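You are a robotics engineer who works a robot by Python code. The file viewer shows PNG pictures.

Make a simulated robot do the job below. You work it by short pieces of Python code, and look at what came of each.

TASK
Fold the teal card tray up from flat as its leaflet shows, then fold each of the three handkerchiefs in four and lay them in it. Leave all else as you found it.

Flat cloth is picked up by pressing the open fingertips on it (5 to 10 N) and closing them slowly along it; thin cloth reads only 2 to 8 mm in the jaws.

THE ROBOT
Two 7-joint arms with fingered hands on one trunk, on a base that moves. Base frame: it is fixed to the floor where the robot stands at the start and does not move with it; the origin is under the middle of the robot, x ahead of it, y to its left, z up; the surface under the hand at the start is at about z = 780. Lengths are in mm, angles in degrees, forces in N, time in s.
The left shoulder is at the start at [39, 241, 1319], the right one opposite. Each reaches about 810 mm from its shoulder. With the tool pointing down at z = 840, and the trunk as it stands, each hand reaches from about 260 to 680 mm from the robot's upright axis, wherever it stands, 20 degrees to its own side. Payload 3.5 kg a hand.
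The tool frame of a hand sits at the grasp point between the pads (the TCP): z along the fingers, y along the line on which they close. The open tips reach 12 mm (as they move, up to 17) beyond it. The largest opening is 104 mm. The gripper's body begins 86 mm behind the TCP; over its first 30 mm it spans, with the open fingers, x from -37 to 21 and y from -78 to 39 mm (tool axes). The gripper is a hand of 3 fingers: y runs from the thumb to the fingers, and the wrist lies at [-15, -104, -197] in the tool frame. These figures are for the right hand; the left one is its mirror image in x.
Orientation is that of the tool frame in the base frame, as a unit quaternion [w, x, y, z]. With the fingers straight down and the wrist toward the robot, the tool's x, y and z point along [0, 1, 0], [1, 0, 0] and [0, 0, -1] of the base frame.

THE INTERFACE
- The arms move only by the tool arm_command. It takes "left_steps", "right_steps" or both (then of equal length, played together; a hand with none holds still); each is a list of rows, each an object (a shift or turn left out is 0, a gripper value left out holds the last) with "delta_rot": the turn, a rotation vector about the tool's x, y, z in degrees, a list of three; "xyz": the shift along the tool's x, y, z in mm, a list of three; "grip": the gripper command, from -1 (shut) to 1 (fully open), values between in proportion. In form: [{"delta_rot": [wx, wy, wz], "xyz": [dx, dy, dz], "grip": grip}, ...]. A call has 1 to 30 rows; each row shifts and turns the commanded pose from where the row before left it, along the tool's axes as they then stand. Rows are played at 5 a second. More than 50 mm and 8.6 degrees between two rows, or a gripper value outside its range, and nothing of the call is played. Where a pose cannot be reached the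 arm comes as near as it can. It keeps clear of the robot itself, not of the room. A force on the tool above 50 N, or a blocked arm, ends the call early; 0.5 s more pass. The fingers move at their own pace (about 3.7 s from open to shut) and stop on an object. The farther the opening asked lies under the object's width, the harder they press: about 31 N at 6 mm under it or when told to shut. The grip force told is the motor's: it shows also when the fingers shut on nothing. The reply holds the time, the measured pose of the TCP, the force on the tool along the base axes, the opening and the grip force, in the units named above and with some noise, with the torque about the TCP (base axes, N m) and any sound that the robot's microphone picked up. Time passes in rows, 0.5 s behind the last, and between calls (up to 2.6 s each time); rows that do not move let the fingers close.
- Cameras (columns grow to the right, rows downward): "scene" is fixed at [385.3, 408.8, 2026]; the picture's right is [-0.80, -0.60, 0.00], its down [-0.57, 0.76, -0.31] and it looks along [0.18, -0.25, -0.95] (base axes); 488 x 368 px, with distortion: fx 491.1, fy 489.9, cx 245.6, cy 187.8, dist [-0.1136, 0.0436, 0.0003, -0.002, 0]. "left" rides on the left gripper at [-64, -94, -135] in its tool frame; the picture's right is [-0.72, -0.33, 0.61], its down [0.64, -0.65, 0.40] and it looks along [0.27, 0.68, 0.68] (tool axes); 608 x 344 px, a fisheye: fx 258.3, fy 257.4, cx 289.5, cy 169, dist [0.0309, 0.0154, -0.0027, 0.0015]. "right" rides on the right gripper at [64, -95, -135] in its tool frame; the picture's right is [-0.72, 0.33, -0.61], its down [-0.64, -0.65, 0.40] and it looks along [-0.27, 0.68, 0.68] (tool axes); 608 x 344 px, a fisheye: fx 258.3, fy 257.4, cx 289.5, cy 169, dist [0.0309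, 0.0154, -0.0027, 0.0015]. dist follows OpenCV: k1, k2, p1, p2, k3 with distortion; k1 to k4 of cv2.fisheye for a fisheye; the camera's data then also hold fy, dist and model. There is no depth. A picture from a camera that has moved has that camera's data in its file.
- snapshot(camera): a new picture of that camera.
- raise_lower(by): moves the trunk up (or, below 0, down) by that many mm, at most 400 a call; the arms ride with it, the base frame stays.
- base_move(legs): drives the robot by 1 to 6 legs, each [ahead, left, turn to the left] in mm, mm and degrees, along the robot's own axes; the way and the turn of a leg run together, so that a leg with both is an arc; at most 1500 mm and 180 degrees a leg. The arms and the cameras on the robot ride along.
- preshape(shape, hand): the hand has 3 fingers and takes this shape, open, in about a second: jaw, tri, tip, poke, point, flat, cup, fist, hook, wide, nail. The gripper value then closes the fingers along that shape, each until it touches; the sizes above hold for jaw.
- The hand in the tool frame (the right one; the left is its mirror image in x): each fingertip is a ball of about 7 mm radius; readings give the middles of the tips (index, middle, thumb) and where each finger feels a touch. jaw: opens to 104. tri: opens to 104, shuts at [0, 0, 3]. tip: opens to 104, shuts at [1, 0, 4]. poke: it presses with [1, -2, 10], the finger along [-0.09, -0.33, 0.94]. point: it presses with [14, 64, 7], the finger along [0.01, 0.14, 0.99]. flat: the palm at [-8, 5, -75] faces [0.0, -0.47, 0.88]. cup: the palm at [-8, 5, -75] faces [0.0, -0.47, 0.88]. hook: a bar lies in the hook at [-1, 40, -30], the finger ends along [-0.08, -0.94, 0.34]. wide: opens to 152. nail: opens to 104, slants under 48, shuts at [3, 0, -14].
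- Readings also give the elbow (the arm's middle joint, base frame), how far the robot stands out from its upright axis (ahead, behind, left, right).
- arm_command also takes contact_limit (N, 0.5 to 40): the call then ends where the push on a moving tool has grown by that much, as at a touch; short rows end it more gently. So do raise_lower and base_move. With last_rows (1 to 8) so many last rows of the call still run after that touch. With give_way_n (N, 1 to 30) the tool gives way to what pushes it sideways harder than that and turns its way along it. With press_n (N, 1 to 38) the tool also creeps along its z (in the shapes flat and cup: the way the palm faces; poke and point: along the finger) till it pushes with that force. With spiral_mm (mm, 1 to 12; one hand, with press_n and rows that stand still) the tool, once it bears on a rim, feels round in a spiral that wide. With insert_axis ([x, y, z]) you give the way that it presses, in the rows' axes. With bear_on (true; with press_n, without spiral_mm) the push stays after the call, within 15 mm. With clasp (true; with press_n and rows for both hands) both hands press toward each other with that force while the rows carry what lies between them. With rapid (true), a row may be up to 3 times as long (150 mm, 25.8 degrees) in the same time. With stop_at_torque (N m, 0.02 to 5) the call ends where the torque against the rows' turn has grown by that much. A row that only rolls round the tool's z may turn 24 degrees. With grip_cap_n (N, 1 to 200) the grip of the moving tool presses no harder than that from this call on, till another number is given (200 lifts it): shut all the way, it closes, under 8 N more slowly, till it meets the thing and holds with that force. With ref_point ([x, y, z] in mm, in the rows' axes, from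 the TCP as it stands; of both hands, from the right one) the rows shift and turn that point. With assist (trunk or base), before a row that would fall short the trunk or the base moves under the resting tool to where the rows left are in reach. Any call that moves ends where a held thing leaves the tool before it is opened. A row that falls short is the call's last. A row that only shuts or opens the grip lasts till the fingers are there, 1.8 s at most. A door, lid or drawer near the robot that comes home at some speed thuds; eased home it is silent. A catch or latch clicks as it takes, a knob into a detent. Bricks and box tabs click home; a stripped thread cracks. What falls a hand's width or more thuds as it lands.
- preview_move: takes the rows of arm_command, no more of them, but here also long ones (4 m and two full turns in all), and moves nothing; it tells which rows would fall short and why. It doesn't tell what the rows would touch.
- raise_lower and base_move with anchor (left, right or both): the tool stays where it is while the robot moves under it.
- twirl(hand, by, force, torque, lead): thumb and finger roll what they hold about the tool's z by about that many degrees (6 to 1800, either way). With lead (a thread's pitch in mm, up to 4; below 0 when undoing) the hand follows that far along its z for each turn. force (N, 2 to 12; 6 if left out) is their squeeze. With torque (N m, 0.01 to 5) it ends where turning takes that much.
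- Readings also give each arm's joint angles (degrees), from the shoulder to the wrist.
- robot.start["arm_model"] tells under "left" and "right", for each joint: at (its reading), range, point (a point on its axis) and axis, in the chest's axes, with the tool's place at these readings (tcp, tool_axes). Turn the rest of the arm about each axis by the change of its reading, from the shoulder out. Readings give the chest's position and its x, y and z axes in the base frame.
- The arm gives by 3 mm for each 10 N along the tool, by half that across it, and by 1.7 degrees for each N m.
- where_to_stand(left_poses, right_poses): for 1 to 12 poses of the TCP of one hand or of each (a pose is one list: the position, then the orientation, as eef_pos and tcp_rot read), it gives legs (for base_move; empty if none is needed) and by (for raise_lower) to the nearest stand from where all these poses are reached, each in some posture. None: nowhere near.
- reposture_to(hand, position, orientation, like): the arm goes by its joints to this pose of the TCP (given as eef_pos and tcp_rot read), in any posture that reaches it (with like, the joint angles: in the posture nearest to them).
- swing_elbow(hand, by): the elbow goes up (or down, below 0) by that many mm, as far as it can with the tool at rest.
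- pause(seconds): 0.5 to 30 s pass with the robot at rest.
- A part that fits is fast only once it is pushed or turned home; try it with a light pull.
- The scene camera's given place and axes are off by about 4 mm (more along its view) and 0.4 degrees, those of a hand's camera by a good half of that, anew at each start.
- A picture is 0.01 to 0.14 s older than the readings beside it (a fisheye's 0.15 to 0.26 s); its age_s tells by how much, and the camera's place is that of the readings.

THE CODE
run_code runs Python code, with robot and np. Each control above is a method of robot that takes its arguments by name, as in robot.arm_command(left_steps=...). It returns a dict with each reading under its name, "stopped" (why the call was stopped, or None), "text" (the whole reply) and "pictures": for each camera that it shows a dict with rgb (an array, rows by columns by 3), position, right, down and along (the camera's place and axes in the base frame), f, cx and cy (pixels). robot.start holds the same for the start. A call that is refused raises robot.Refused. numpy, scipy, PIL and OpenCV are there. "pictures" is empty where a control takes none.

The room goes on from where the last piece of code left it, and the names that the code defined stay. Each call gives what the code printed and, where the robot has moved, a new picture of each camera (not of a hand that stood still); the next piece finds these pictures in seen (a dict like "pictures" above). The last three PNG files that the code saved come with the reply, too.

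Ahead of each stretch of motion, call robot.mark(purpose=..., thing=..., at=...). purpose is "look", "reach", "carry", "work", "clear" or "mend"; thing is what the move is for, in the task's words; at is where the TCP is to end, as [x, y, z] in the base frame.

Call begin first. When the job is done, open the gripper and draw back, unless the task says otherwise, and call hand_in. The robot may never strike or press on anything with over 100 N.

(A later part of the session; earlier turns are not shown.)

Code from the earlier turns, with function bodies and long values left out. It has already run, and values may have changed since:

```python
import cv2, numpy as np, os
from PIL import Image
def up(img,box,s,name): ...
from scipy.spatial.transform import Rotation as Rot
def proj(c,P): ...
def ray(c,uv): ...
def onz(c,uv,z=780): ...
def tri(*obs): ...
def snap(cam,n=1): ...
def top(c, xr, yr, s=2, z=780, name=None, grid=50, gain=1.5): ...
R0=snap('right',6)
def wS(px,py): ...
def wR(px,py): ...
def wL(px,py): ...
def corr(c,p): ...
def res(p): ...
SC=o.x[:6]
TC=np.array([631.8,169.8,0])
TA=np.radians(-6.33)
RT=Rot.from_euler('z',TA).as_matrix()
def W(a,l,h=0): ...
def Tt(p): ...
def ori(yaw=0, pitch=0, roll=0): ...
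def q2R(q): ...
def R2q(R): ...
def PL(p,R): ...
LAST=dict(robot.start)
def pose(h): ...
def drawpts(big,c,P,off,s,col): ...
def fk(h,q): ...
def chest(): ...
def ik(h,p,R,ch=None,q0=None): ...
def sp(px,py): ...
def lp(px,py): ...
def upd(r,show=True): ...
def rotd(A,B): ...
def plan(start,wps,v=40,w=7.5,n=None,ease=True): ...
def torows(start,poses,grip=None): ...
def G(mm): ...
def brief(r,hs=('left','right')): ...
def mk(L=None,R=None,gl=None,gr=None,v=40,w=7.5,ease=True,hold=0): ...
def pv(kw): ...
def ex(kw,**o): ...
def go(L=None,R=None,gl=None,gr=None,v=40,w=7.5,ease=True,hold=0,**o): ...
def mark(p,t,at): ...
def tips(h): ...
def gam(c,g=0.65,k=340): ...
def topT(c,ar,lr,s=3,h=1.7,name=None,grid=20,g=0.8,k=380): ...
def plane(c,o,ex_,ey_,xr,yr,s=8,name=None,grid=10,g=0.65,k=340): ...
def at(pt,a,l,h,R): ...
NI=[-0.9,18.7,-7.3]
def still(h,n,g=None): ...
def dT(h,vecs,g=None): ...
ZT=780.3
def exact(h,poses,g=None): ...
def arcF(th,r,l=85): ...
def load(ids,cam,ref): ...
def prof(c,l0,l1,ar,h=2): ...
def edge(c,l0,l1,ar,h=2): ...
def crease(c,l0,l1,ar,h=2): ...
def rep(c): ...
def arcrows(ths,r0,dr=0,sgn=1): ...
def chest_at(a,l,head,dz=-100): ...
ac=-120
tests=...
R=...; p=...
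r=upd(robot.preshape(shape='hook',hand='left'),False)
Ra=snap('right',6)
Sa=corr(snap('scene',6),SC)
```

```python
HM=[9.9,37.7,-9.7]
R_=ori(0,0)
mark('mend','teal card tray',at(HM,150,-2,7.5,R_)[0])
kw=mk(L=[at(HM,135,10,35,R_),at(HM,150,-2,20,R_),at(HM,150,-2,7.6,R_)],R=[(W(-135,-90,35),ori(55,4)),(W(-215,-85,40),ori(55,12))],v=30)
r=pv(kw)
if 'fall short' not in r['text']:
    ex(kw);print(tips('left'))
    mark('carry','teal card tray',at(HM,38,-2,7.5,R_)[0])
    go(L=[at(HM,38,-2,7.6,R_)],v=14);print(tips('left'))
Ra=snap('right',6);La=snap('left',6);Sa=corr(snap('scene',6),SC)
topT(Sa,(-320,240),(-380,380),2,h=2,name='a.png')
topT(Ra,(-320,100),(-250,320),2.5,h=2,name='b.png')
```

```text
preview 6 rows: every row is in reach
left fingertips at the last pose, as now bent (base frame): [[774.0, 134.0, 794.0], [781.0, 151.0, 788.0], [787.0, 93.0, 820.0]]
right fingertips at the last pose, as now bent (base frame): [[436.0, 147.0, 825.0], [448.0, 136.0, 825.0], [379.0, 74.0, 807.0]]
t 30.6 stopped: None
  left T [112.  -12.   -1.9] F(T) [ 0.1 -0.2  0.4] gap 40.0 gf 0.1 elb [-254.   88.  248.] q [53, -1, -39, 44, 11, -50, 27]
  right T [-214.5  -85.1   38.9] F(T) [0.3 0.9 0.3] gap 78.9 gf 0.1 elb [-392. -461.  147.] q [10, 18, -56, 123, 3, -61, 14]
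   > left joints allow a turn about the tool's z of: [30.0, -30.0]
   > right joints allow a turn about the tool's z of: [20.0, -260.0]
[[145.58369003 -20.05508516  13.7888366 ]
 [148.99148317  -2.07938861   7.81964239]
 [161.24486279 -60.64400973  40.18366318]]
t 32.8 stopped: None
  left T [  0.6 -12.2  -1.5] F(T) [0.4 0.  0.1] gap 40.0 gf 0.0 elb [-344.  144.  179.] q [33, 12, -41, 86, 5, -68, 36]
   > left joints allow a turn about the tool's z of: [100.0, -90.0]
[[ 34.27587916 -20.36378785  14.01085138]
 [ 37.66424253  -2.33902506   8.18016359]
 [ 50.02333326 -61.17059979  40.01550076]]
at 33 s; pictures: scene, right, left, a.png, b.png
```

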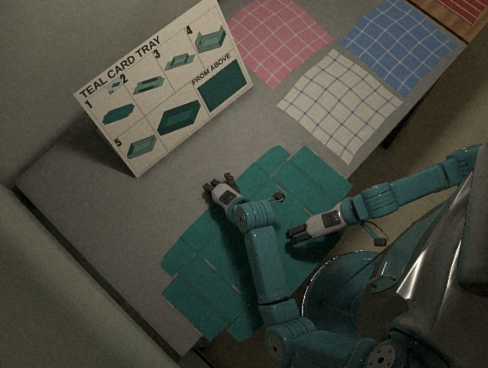

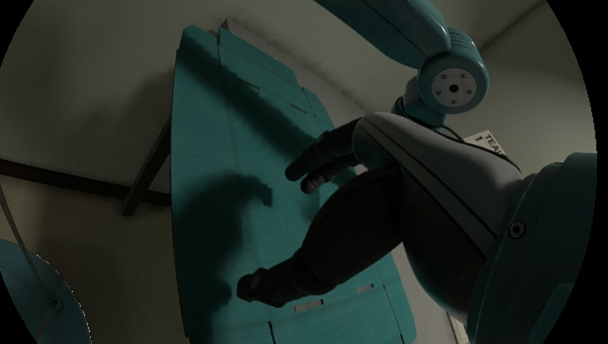

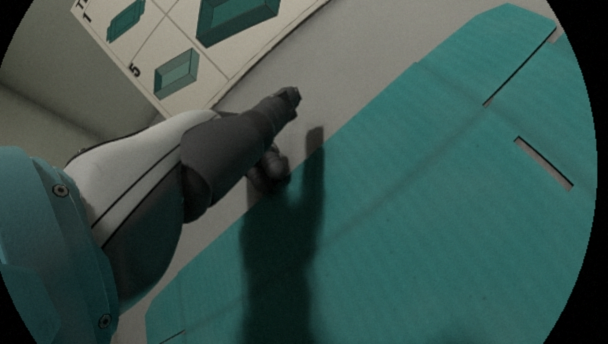

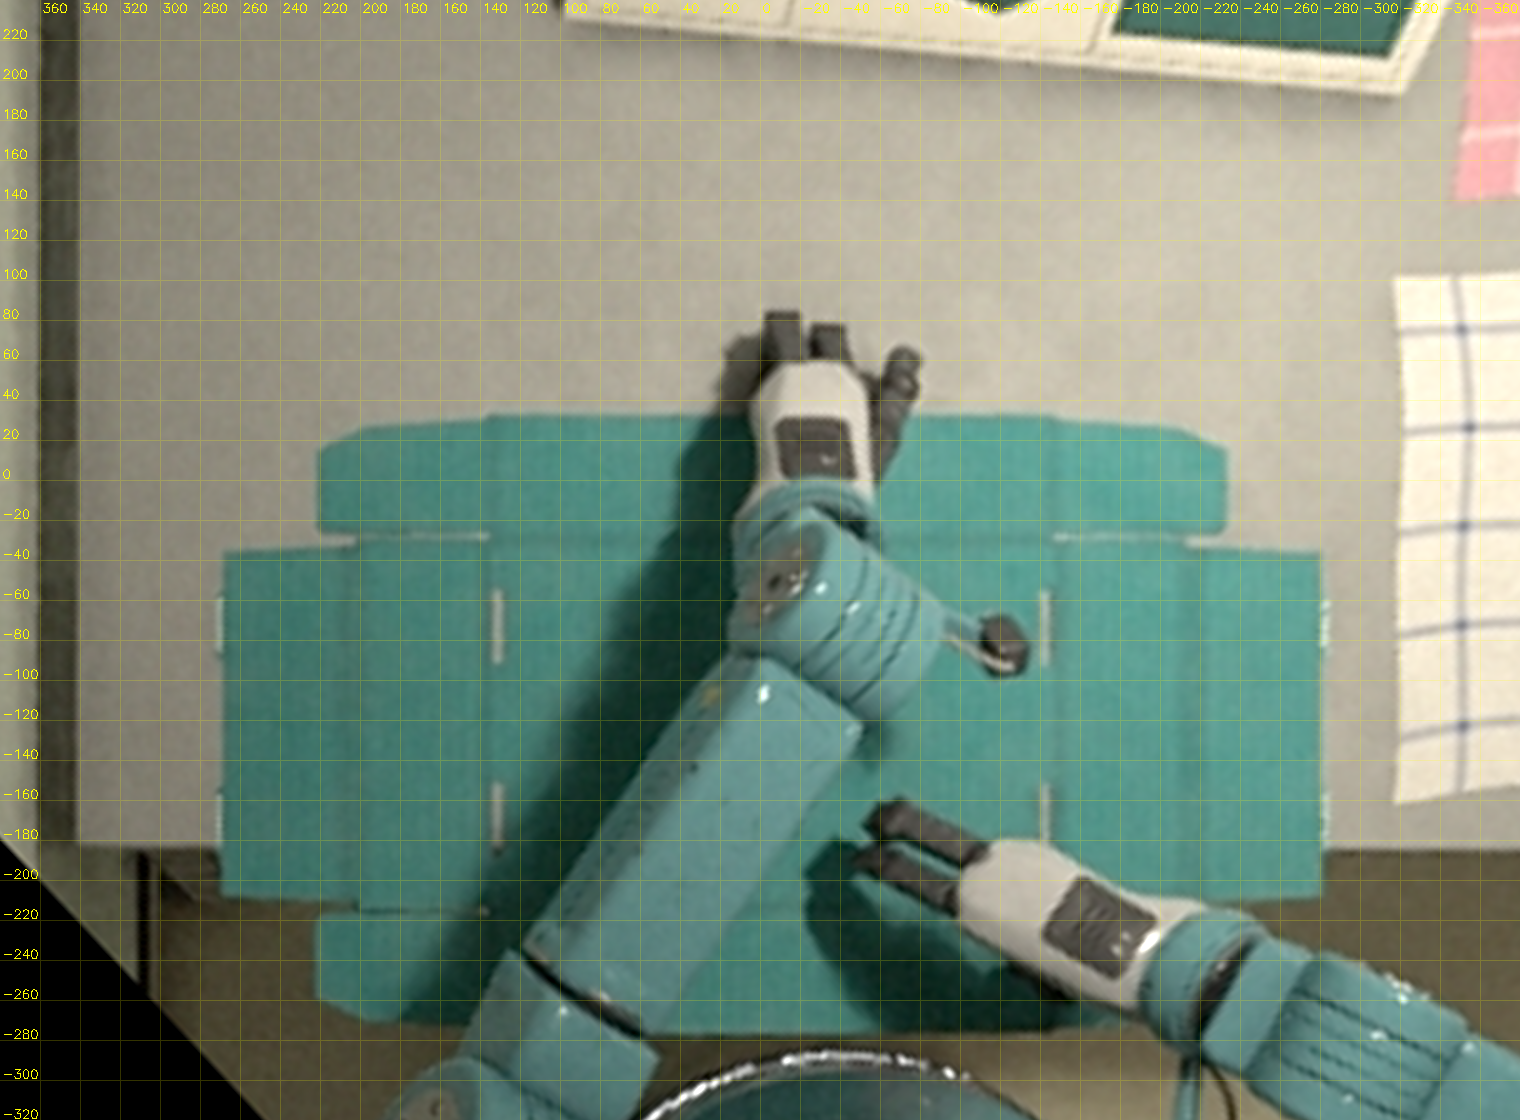

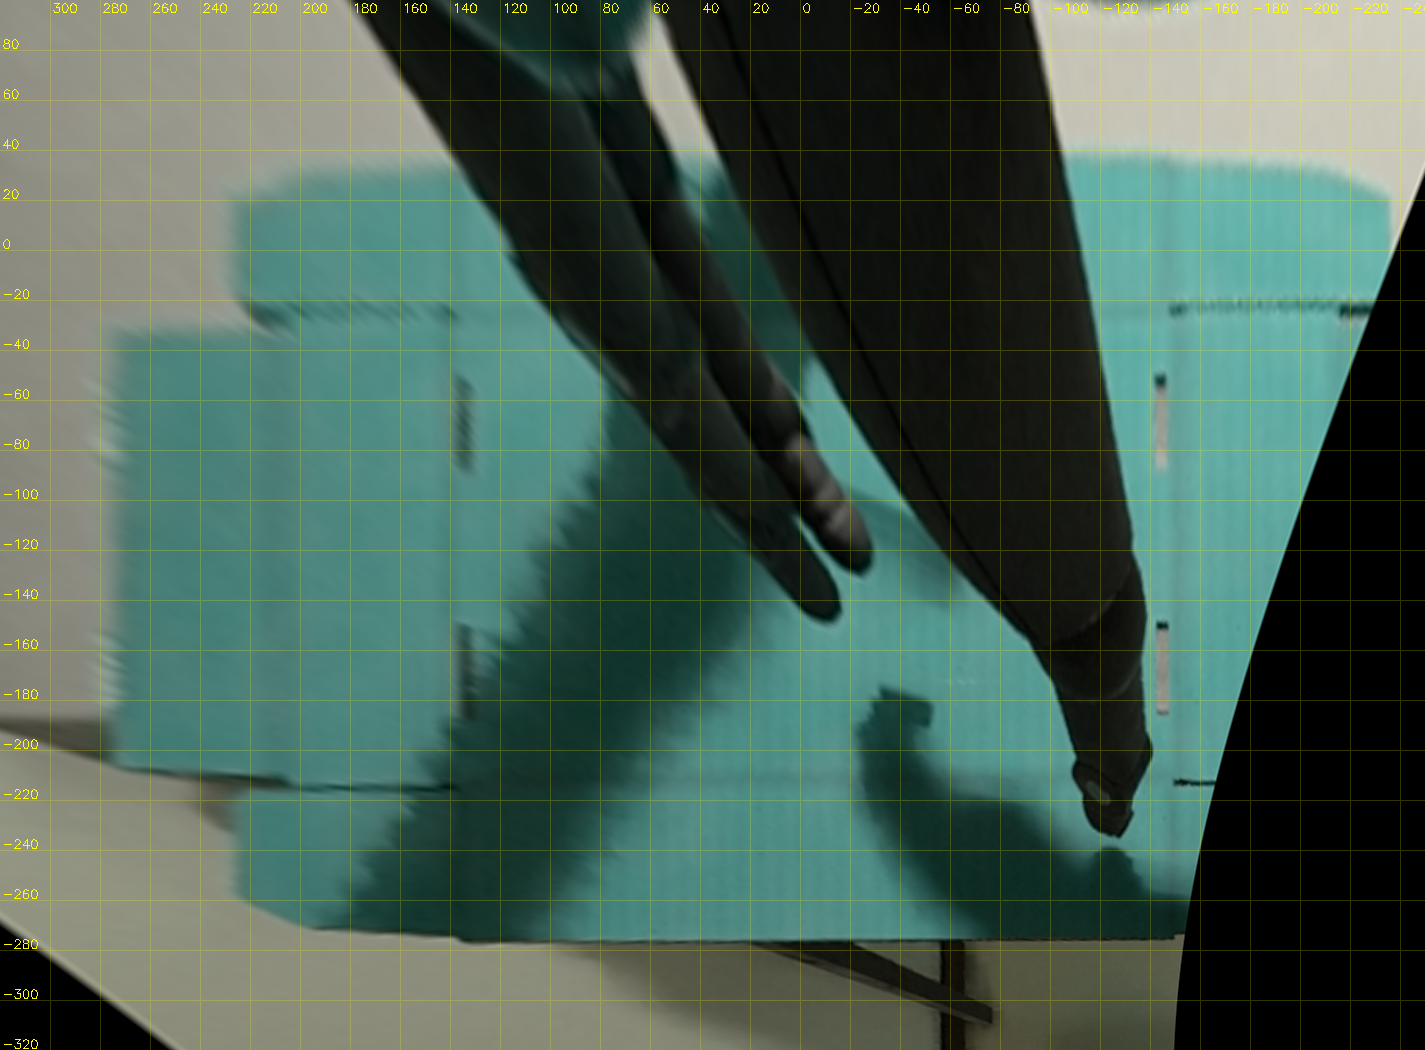

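```python
TH=LAST['right_fingertips'][2];print(TH,tips('right'))
Rr=ori(55,12)
mark('work','teal card tray',at(TH,-242,-121,1.5,Rr)[0])
go(L=[at(HM,47,10,11,R_),at(HM,47,112,9,R_)],R=[at(TH,-242,-121,13,Rr)],v=30)
go(R=[at(TH,-242,-121,1.5,Rr)],v=3);print(tips('right'),tips('left'))
Ra=snap('right',4);La=snap('left',4)
up(gam(La),(130,0,608,344),2.5,'a.png')
```

```text
[0.2, -48.0, 2.8] [[-192.55234785  -43.82554298   44.48275636]
 [-178.53956912  -52.7535489    44.95471271]
 [-240.96357543 -123.13219854   26.25126087]]
t 34.2 stopped: None
  left T [  8.9 102.7  -1.6] F(T) [-0.2 -0.4 -0.2] gap 40.0 gf 0.1 elb [-361.  210.  194.] q [32, 24, -34, 86, 18, -61, 26]
  right T [-215.5  -82.7   26.2] F(T) [0.8 0.3 0.2] gap 78.9 gf 0.0 elb [-396. -460.  146.] q [10, 18, -56, 120, 2, -59, 14]
   > left joints allow a turn about the tool's z of: [90.0, -110.0]
   > right joints allow a turn about the tool's z of: [20.0, -260.0]
t 35.7 stopped: None
  right T [-214.9  -83.2   14.2] F(T) [-0.5  0.5  0.9] gap 82.1 gf 0.1 elb [-398. -462.  146.] q [10, 18, -56, 118, 2, -56, 14]
   > right_touch: [-, -, [-5.6, -52.7, 11.5]]
   > right joints allow a turn about the tool's z of: [20.0, -260.0]
[[-193.28083447  -41.79347329   19.78275636]
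 [-179.26805574  -50.7214792    20.25471271]
 [-242.3321554  -120.62035827    0.94290185]] [[ 42.63944481  94.46397893  14.22154068]
 [ 46.00427663 112.45811084   8.28360133]
 [ 58.38037996  53.88022494  40.57684133]]
at 36 s; pictures: scene, right, left, a.png
```

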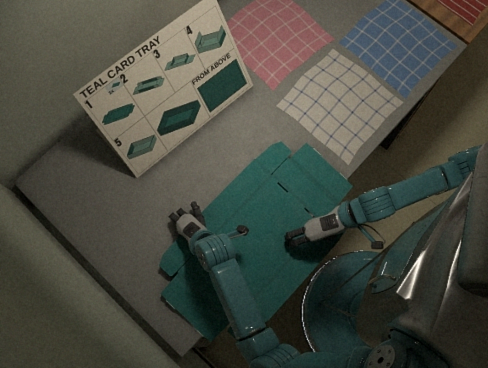

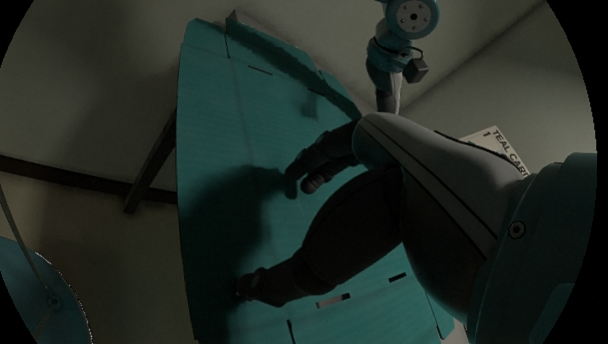

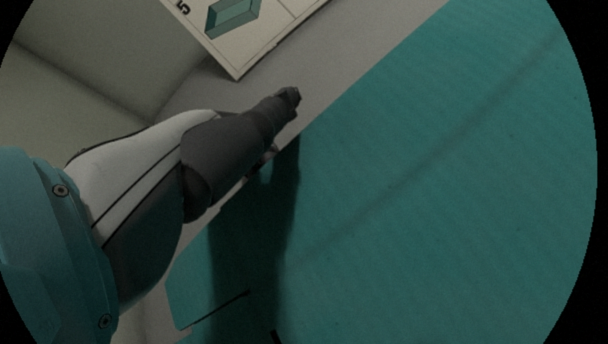

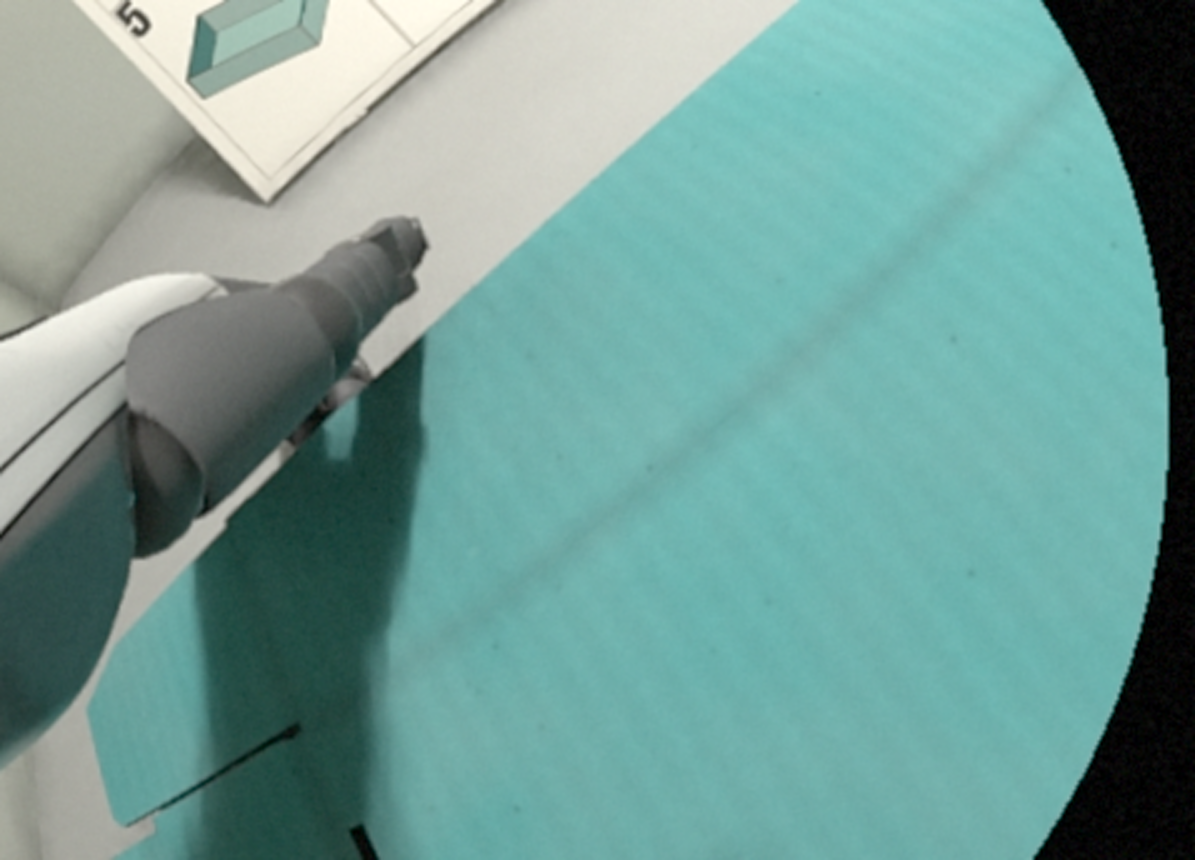

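```python
A_=91.8;B_=142.3;WH=62.;EH=63.;SW=8.5;IH=61.
def rx(ax,d): return Rot.from_rotvec(np.array(ax,float)*np.radians(d)).as_matrix()
TR=dict(a=-121.5,l=-4.5,yaw=0,tilt=0,F=0,N=0,FL=0,FR=0,NL=0,NR=0,EL=0,ER=0,SL=0,SR=0,IL=0,IR=0)
def panels(s):
    out={};out['floor']=np.array([[A_,B_,0],[A_,-B_,0],[-A_,-B_,0],[-A_,B_,0.]])
    for sa,k in((1,'F'),(-1,'N')):
        Rw=rx([0,-sa,0],s[k]);o=np.array([sa*A_,0,0])
        out[k]=o+np.array([[0,140,0],[sa*WH,140,0],[sa*WH,-140,0],[0,-140,0]])@Rw.T
        for sl,j in((1,'L'),(-1,'R')):
            Re=rx([sl,0,0],s[k+j]);e=np.array([[2.5,0,0],[60.5,0,0],[56,65,0],[45,87,0],[6,87,0],[2.5,83,0]])*[sa,sl,1]
            out[k+j]=o+(np.array([0,sl*140,0])+e@Re.T)@Rw.T
    for sl,j in((1,'L'),(-1,'R')):
        o=np.array([0,sl*B_,0.]);ang=0
        for k,ln,w0,w1 in(('E',EH,A_,A_),('S',SW,88.5,88.5),('I',IH,88.5,85.5)):
            ang+=s[k+j];d=rx([sl,0,0],ang)@np.array([0,sl,0.]);X=np.array([1.,0,0])
            out[k+j]=np.array([o+w0*X,o+ln*d+w1*X,o+ln*d-w1*X,o-w0*X]);o=o+ln*d
        for sa in(1,-1):
            out['t'+j+str(sa)]=np.array([o+sa*34*X,o+sa*34*X+3*d,o+sa*63*X+3*d,o+sa*63*X])
            out['s'+j+str(sa)]=np.array([[sa*30,sl*134.5,0],[sa*67,sl*134.5,0],[sa*67,sl*139.5,0],[sa*30,sl*139.5,0]])
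    Rz=rx([0,0,1],s['yaw']);Ry=rx([0,-1,0],s['tilt']);pv_=np.array([-184,0,0])
    return {k:((v@Rz.T+[s['a'],s['l'],1.5])-pv_)@Ry.T+pv_ for k,v in out.items()}
def Wn(P): return TC+(np.atleast_2d(P)+[0,0,ZT])@RT.T
def over(c,s,box=None,sc=2.5,name=None,only=None):
    im=gam(c);box=box or (0,0,im.shape[1],im.shape[0])
    big=cv2.resize(im[box[1]:box[3],box[0]:box[2]],None,fx=sc,fy=sc,interpolation=cv2.INTER_CUBIC);ov=big.copy()
    for k,v in panels(s).items():
        if only and k not in only: continue
        P=np.vstack([np.linspace(v[i],v[(i+1)%len(v)],10) for i in range(len(v))]);Pw=Wn(P)
        if c['model']=='fisheye':
            d=Pw-c['position'];ok=(d@c['along'])/np.linalg.norm(d,axis=1)>0.2
        else: ok=np.ones(len(P),bool)
        uv=(proj(c,Pw)+.5-box[:2])*sc-.5
        col={'F':(255,0,0),'N':(255,0,0),'E':(255,255,0),'S':(255,255,0),'I':(255,0,255)}.get(k[0],(255,255,255))
        if k in('FL','FR','NL','NR'): col=(255,128,0)
        for i in range(len(uv)-1):
            if ok[i] and ok[i+1]: cv2.line(ov,tuple(int(round(x*8)) for x in uv[i]),tuple(int(round(x*8)) for x in uv[i+1]),col,1,cv2.LINE_AA,3)
    big=cv2.addWeighted(ov,0.65,big,0.35,0)
    if name: Image.fromarray(big).save(name)
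    return big
s0=dict(TR,a=0,l=0)
over(R0,s0,(0,0,300,250),4.5,'a.png')
ae=edge(La,0,40,(30,110));ac_=crease(La,0,40,(-60,0));cp=Tt(La['position']);print(ae,ac_,cp)
for nm,app,rad in(('edge',ae,216.3),('crease',ac_,154.3)):
    t=np.linspace(0,1,2000);aa=cp[0]+(app-cp[0])*t;hh=cp[2]+(2-cp[2])*t;i=np.argmin(abs(np.hypot(aa+184,hh-2)-rad)+1e3*(hh>70));print(nm,aa[i],hh[i])
over(La,dict(TR,tilt=8,F=2),None,2.3,'b.png');over(Ra,dict(TR,tilt=8,F=2),None,2.3,'c.png')
```

```text
70.75 -19.75 [-87.48819632  37.6837565  134.3       ]
edge 29.508329021944647 36.48139069534767
crease -31.37291212573706 24.700800400200094
at 36 s; pictures: a.png, b.png, c.png
```

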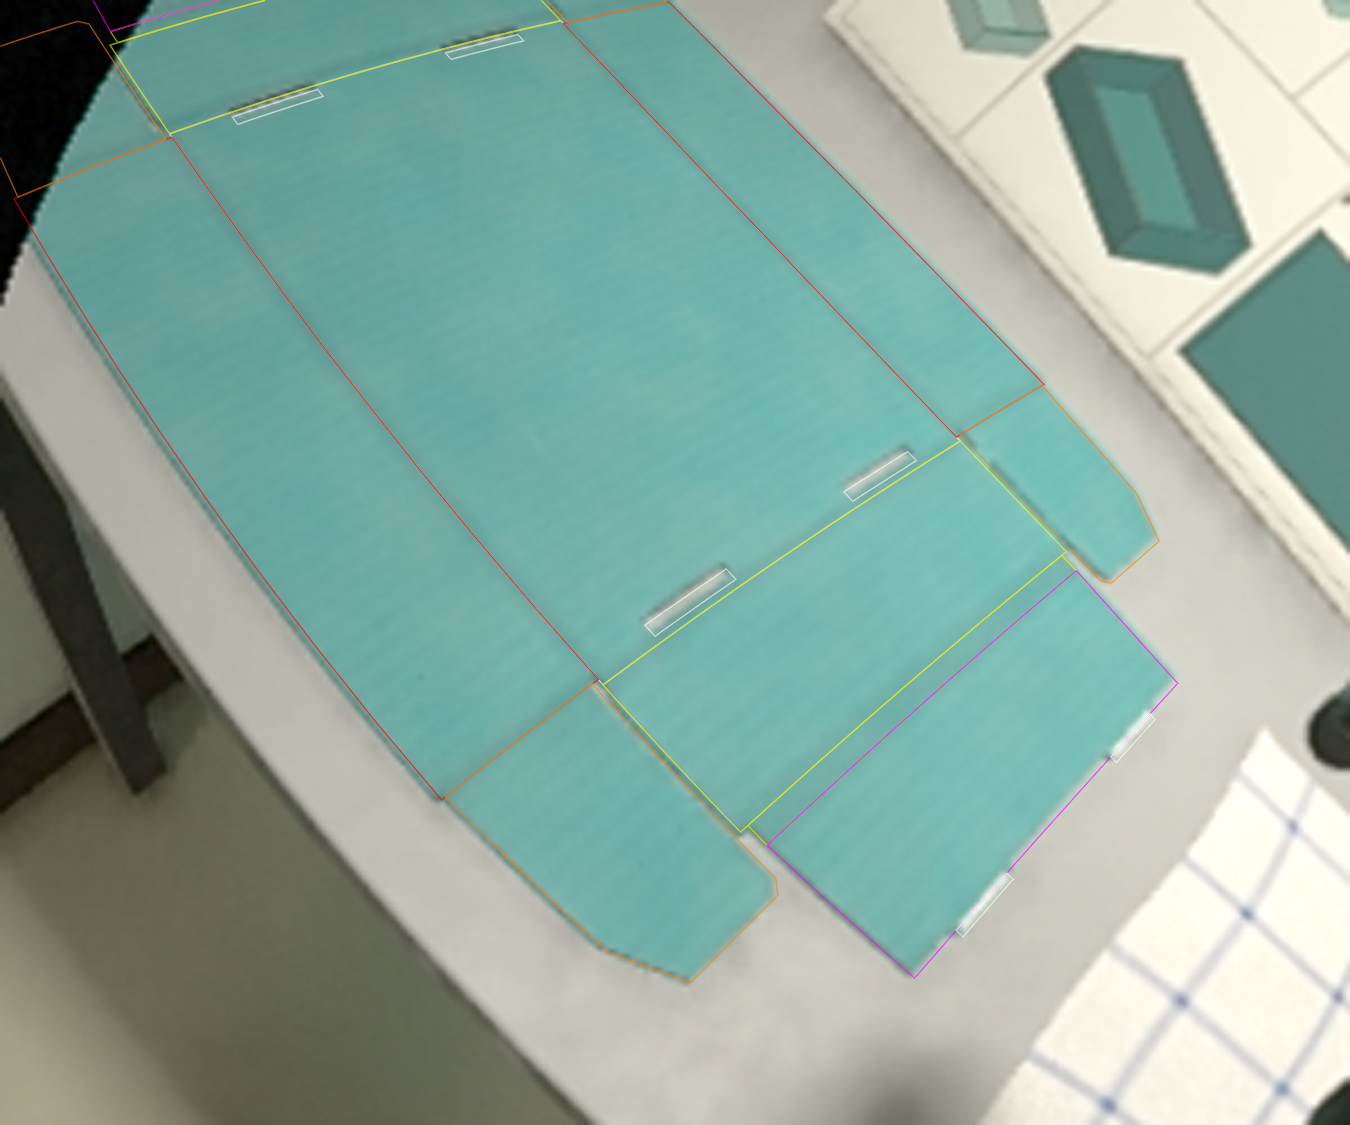

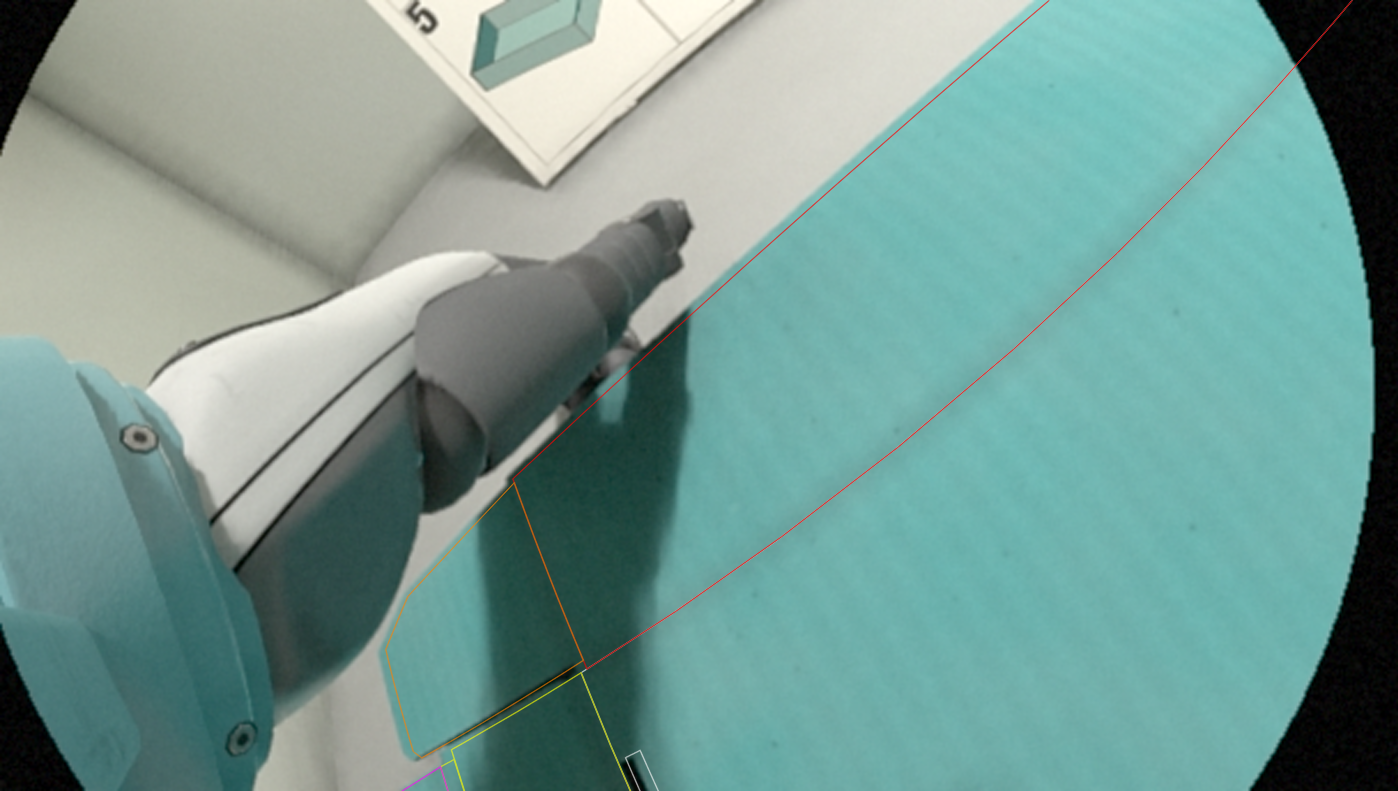

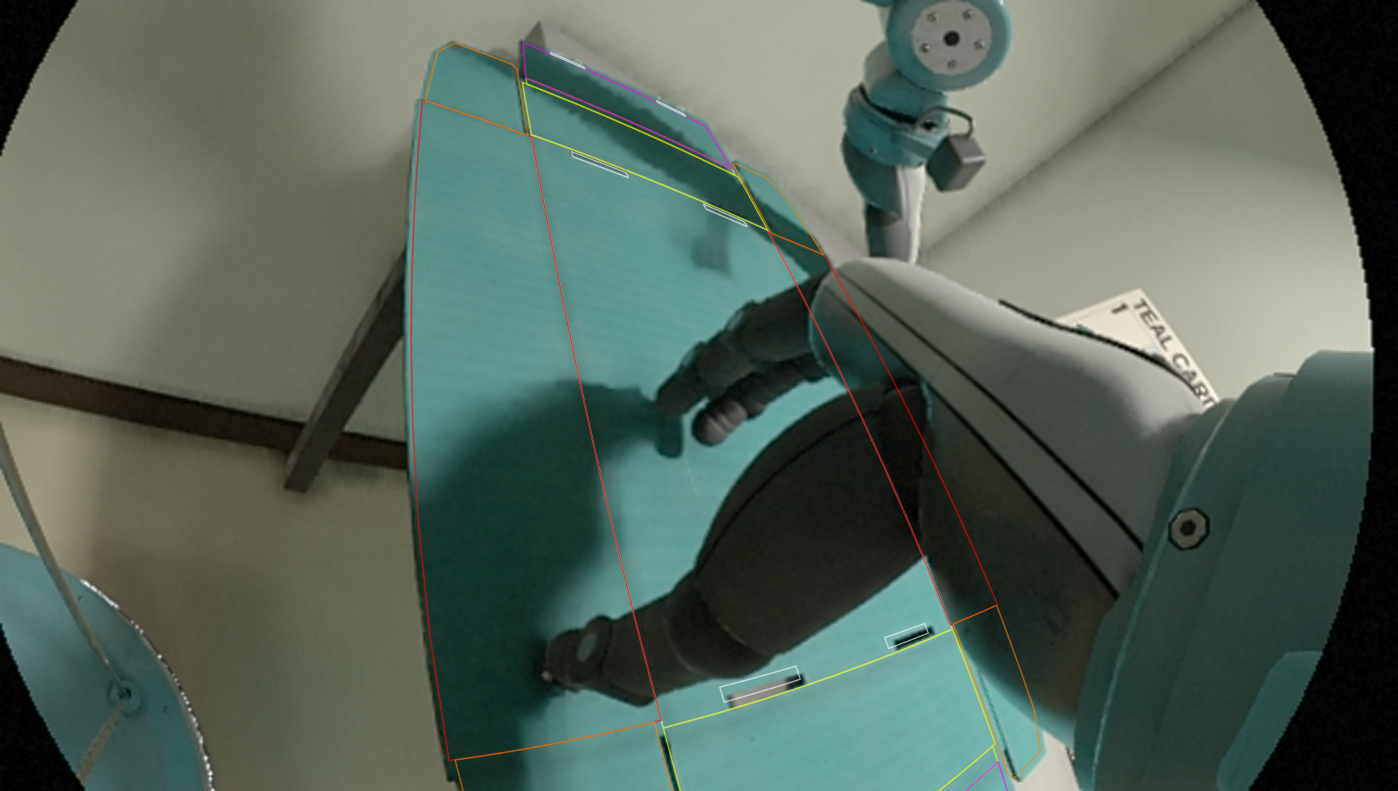

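```python
B_=143.8;WH=63.;IH=61.
def panels(s):
    out={};out['floor']=np.array([[A_,B_,0],[A_,-B_,0],[-A_,-B_,0],[-A_,B_,0.]]);EW=141.3
    for sa,k in((1,'F'),(-1,'N')):
        Rw=rx([0,-sa,0],s[k]);o=np.array([sa*A_,0,0])
        out[k]=o+np.array([[0,EW,0],[sa*WH,EW,0],[sa*WH,-EW,0],[0,-EW,0]])@Rw.T
        for sl,j in((1,'L'),(-1,'R')):
            Re=rx([sl,0,0],s[k+j]);e=np.array([[2.5,0,0],[61,0,0],[56.5,65,0],[45,87.5,0],[6,87.5,0],[2.5,83,0]])*[sa,sl,1]
            out[k+j]=o+(np.array([0,sl*EW,0])+e@Re.T)@Rw.T
    for sl,j in((1,'L'),(-1,'R')):
        o=np.array([0,sl*B_,0.]);ang=0
        for k,ln,w0,w1 in(('E',EH,A_,A_),('S',SW,88.5,88.5),('I',IH,88.5,85.5)):
            ang+=s[k+j];d=rx([sl,0,0],ang)@np.array([0,sl,0.]);X=np.array([1.,0,0])
            out[k+j]=np.array([o+w0*X,o+ln*d+w1*X,o+ln*d-w1*X,o-w0*X]);o=o+ln*d
        for sa in(1,-1):
            out['t'+j+str(sa)]=np.array([o+sa*34*X,o+sa*34*X+3*d,o+sa*63*X+3*d,o+sa*63*X])
            out['s'+j+str(sa)]=np.array([[sa*30,sl*136,0],[sa*67,sl*136,0],[sa*67,sl*141,0],[sa*30,sl*141,0]])
    Rz=rx([0,0,1],s['yaw']);Ry=rx([0,-1,0],s['tilt']);pv_=np.array([-184,0,0])
    return {k:((v@Rz.T+[s['a'],s['l'],1.5])-pv_)@Ry.T+pv_ for k,v in out.items()}
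HI=[-8.1,33.6,-15.6]
mark('reach','teal card tray',at(HI,16,96,15,R_)[0])
go(L=[at(HI,16,96,15,R_)],v=12)
mark('reach','teal card tray',W(-128,-50,20))
kw=mk(R=[(W(-210,-82,36),ori(58,10)),(W(-170,-65,48),ori(70,4)),(W(-128,-50,42),ori(80,0))],v=25)
r=pv(kw)
if 'fall short' not in r['text']:
    ex(kw)
    r=upd(robot.preshape(shape='wide',hand='right'),False);brief(r);print(LAST['right_fingertips'],tips('right'))
```

```text
t 36.7 stopped: None
  left T [-17.5 105.    0.2] F(T) [0.7 0.2 0.2] gap 40.0 gf 0.1 elb [-382.  220.  190.] q [28, 27, -33, 93, 17, -63, 28]
   > left_touch: [-, -, [-49.0, 45.0, -36.2]]
   > right_touch: [-, -, [-5.9, -53.9, 9.5]]
   > left joints allow a turn about the tool's z of: [100.0, -120.0]
preview 6 rows: every row is in reach
right fingertips at the last pose, as now bent (base frame): [[507.0, 181.0, 819.0], [524.0, 176.0, 819.0], [486.0, 88.0, 819.0]]
t 38.3 stopped: None
  right T [-128.2  -49.8   41.9] F(T) [-0.9  0.9  0. ] gap 78.0 gf 0.0 elb [-255. -404.  196.] q [40, 10, -58, 95, 44, -67, -14]
   > right joints allow a turn about the tool's z of: [70.0, -100.0]
t 39.2 stopped: None
  left T [-17.5 104.6  -0.3] F(T) [ 0.4  0.3 -0.3] gap 40.0 gf 0.0 elb [-382.  220.  190.] q [28, 27, -33, 93, 17, -63, 28]
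  right T [-128.2  -49.8   42. ] F(T) [-1.2  0.7  0.1] gap 148.8 gf 0.1 elb [-255. -404.  196.] q [40, 11, -58, 95, 43, -67, -14]
[[5.4, 82.3, -14.5], [-11.1, 80.6, -12.1], [-1.1, -83.8, -13.6]] [[-118.84168577   31.96414702   57.29499653]
 [-102.91421794   27.38788858   54.79027551]
 [-141.92696802 -132.63590601   54.8126011 ]]
at 39 s; pictures: scene, right, left
```

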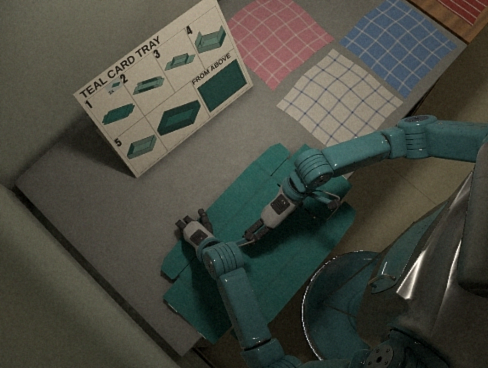

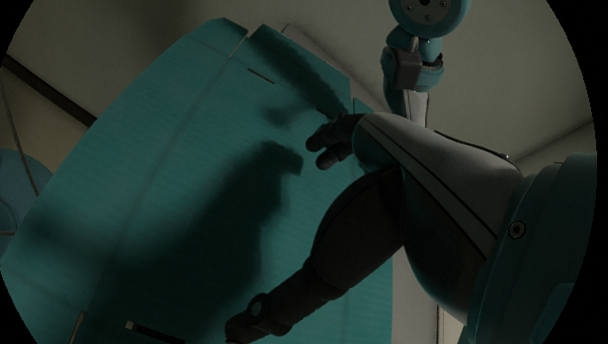

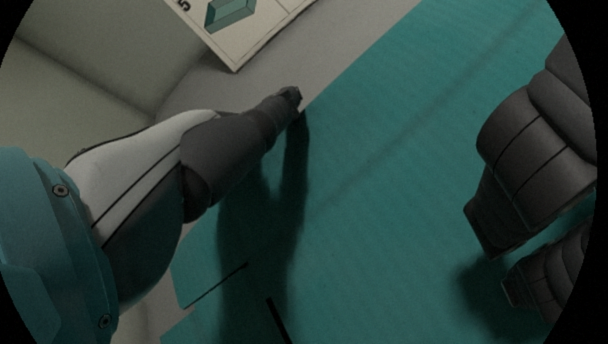

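```python
mark('work','teal card tray',W(-128,-50,-4))
go(R=[(W(-128,-50,0),ori(80,0))],v=10)
r=ex(still('right',6),press_n=15,bear_on=True);brief(r,['left']);print(tips('right'),tips('left'))
Ra=snap('right',4);La=snap('left',4);Sa=corr(snap('scene',4),SC)
TR.update(F=25)
over(La,TR,None,2.3,'a.png');over(Ra,TR,None,2.3,'b.png');over(Sa,TR,(140,120,380,360),4.5,'c.png')
```

```text
t 40.7 stopped: None
  right T [-127.1  -49.5    2.6] F(T) [-1.1 -1.7  4.5] gap 151.5 gf 0.0 elb [-265. -402.  189.] q [38, 10, -59, 89, 42, -61, -18]
   > left_touch: [[-9.3, 41.8, -24.8], -, -]
   > right_touch: [-, [-15.9, 87.3, -7.3], -]
   > right joints allow a turn about the tool's z of: [60.0, -80.0]
t 42.4 stopped: None
  right T [-126.3  -48.4   -3. ] F(T) [-1.9 -3.  13.3] gap 151.9 gf 0.0 elb [-267. -403.  187.] q [38, 10, -59, 88, 42, -59, -19]
   > left_mean force: [0.82, 1.39, -4.24]
   > left_touch: [[-8.9, 41.9, -25.5], -, -]
   > right_mean force: [-1.92, -2.75, 10.87]
   > right_still pressing with: 15
   > right_touch: [-, [-13.8, 87.9, -7.0], [0.4, -84.0, -8.3]]
   > right joints allow a turn about the tool's z of: [60.0, -80.0]
t 42.4 stopped: None
  left T [-18.2 104.9  -2. ] F(T) [ 0.3  2.1 -5. ] gap 40.0 gf 0.0 elb [-381.  220.  190.] q [28, 27, -33, 93, 17, -64, 28]
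   > left_mean force: [0.82, 1.39, -4.24]
   > left_touch: [[-8.9, 41.9, -25.5], -, -]
   > right_mean force: [-1.92, -2.75, 10.87]
   > right_still pressing with: 15
   > right_touch: [-, [-13.8, 87.9, -7.0], [0.4, -84.0, -8.3]]
   > right joints allow a turn about the tool's z of: [60.0, -80.0]
[[-118.17140729   33.28498027   13.42516141]
 [-101.35075727   31.95352647   13.24360201]
 [-140.91669976 -131.59389078    9.72387075]] [[ 15.57886429  96.85416229  13.26218771]
 [ 18.87443128 114.89438456   7.42612579]
 [ 30.02975876  55.16121013  39.1210235 ]]
at 42 s; pictures: scene, right, a.png, b.png, c.png
```

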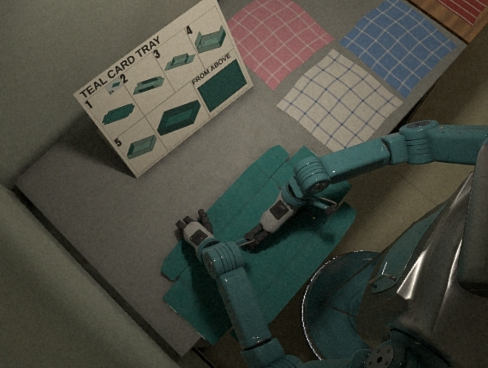

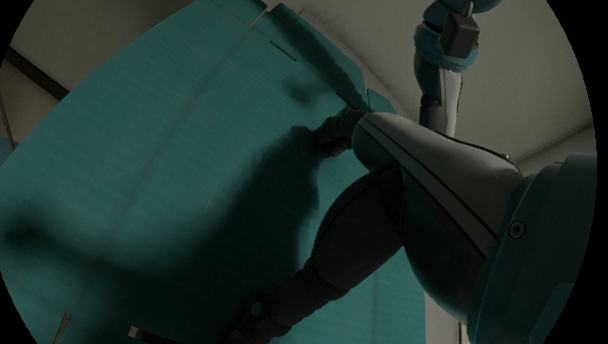

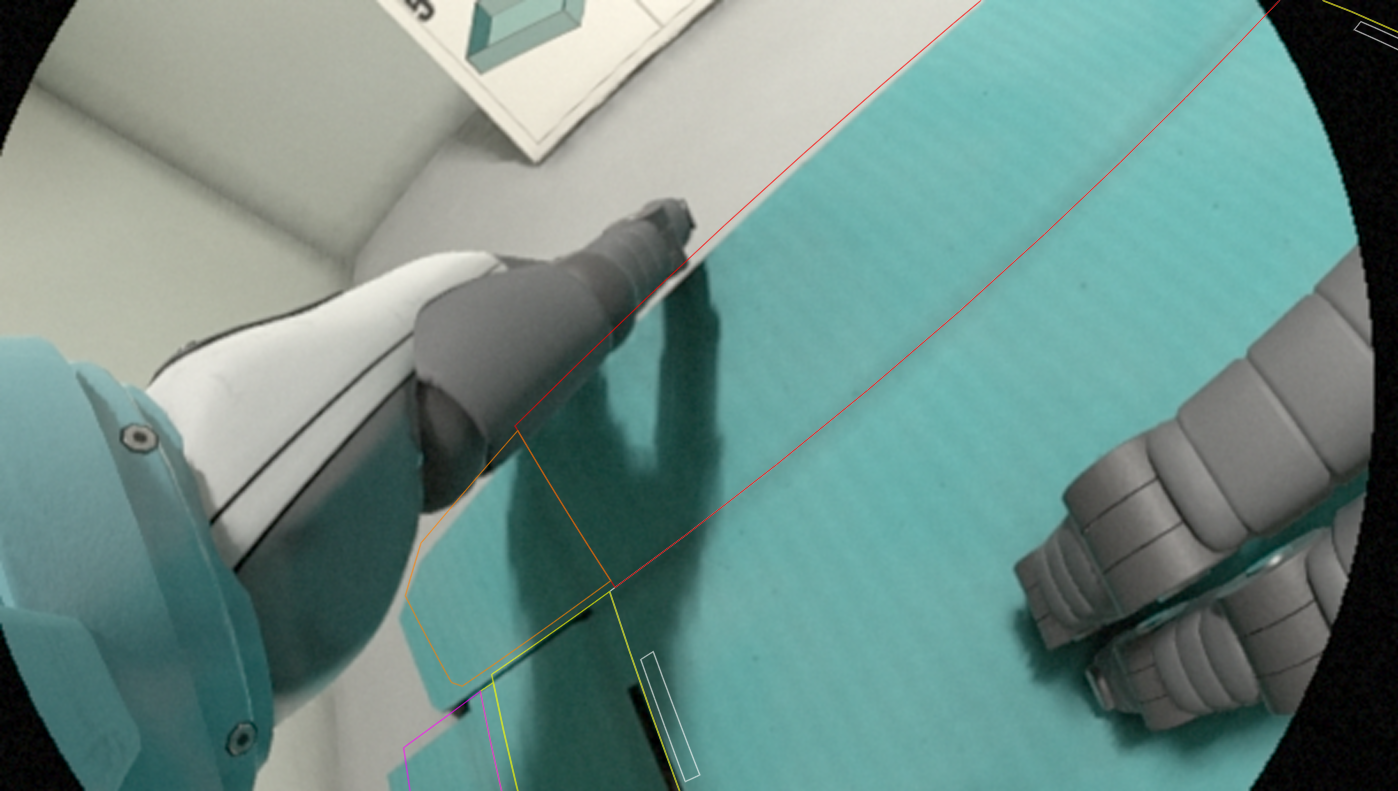

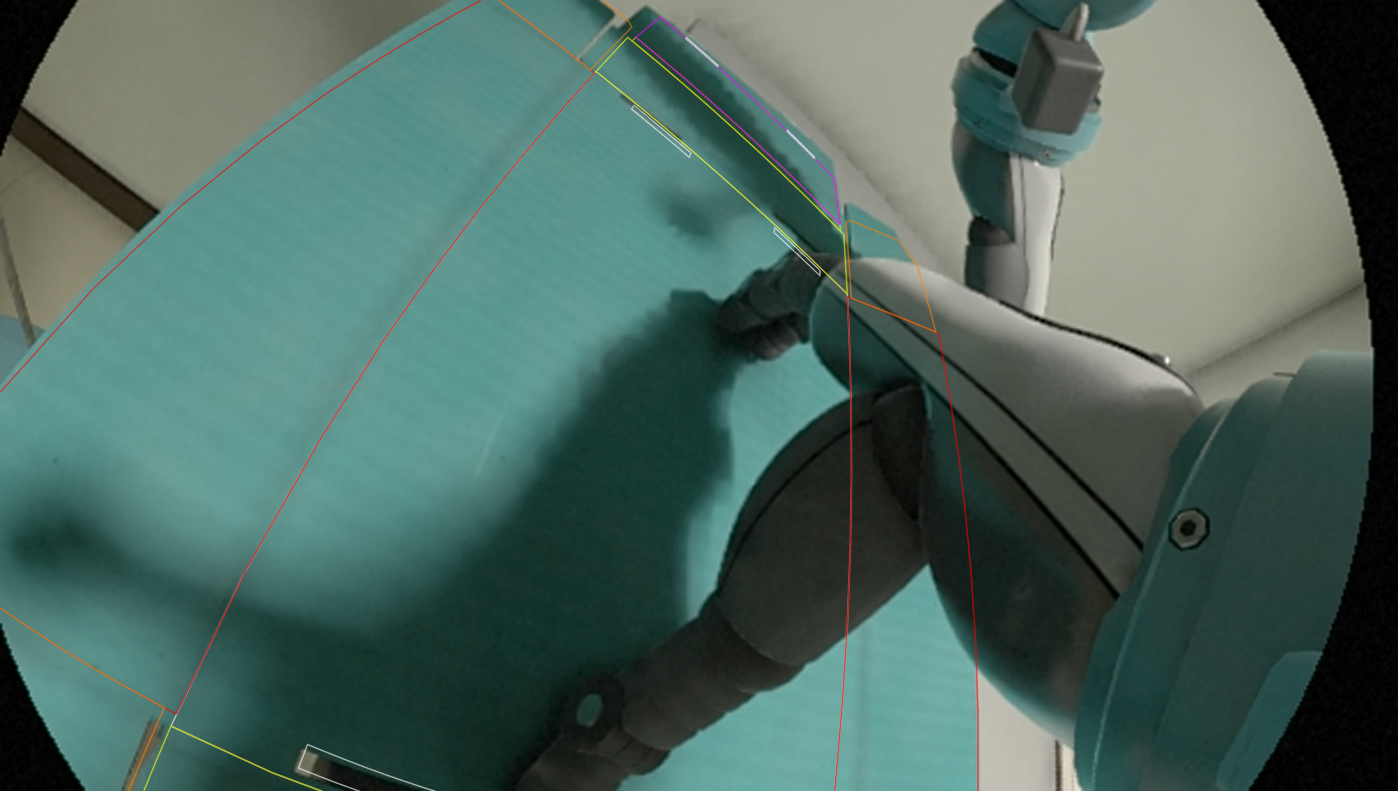

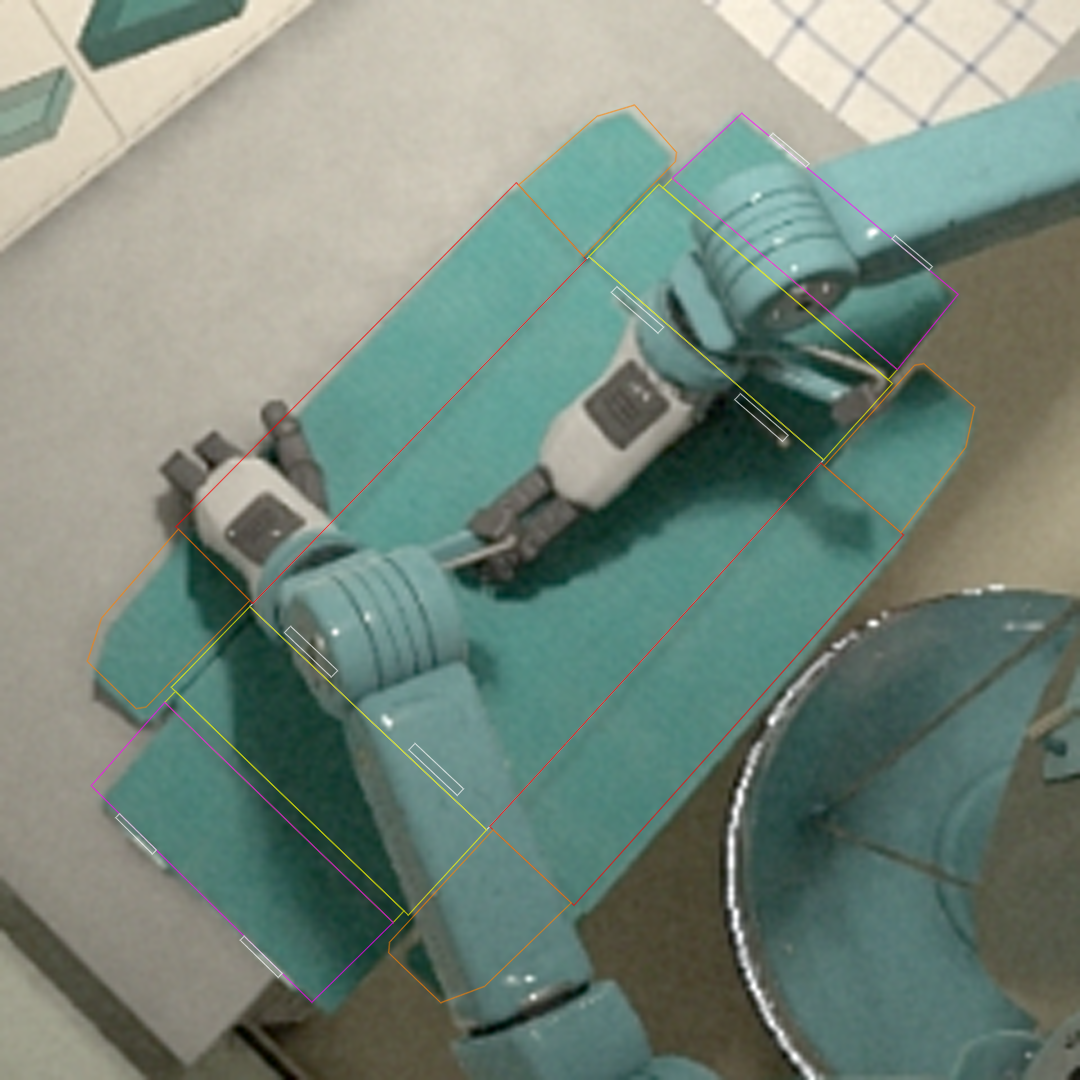

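```python
r=ex(still('right',7),press_n=25,bear_on=True);brief(r,['left']);print(tips('right'),tips('left'))
Ra=snap('right',4);La=snap('left',4);Sa=corr(snap('scene',4),SC)
TR.update(F=20,a=-125,yaw=0.7,l=-3.5)
over(La,TR,None,2.3,'a.png');over(Sa,TR,(140,120,380,360),4.5,'c.png')
```

```text
t 44.1 stopped: None
  right T [-125.9  -47.8   -6.1] F(T) [-2.1 -5.3 24.9] gap 151.8 gf 0.0 elb [-268. -402.  187.] q [38, 10, -60, 87, 42, -58, -19]
   > left_mean force: [-0.09, 1.72, -7.04]
   > left_touch: [[-8.3, 36.4, -23.1], -, -]
   > right_mean force: [-2.14, -4.28, 21.55]
   > right_still pressing with: 25
   > right_touch: [-, [-7.8, 87.0, -6.6], [0.2, -83.9, -11.3]]
   > right joints allow a turn about the tool's z of: [60.0, -70.0]
t 44.1 stopped: None
  left T [-18.6 104.6  -2.2] F(T) [-0.3  1.8 -7.2] gap 40.0 gf 0.0 elb [-381.  219.  189.] q [28, 27, -33, 92, 17, -63, 28]
   > left_mean force: [-0.09, 1.72, -7.04]
   > left_touch: [[-8.3, 36.4, -23.1], -, -]
   > right_mean force: [-2.14, -4.28, 21.55]
   > right_still pressing with: 25
   > right_touch: [-, [-7.8, 87.0, -6.6], [0.2, -83.9, -11.3]]
   > right joints allow a turn about the tool's z of: [60.0, -70.0]
[[-117.74060845   33.93644966   10.32516141]
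 [-101.82816817   32.57182766    9.52388035]
 [-139.53737328 -131.14885115    8.43982286]] [[ 15.11498903  96.50086392  13.06218771]
 [ 18.41055602 114.54108619   7.22612579]
 [ 29.5658835   54.80791175  38.9210235 ]]
at 44 s; pictures: scene, right, a.png, c.png
```

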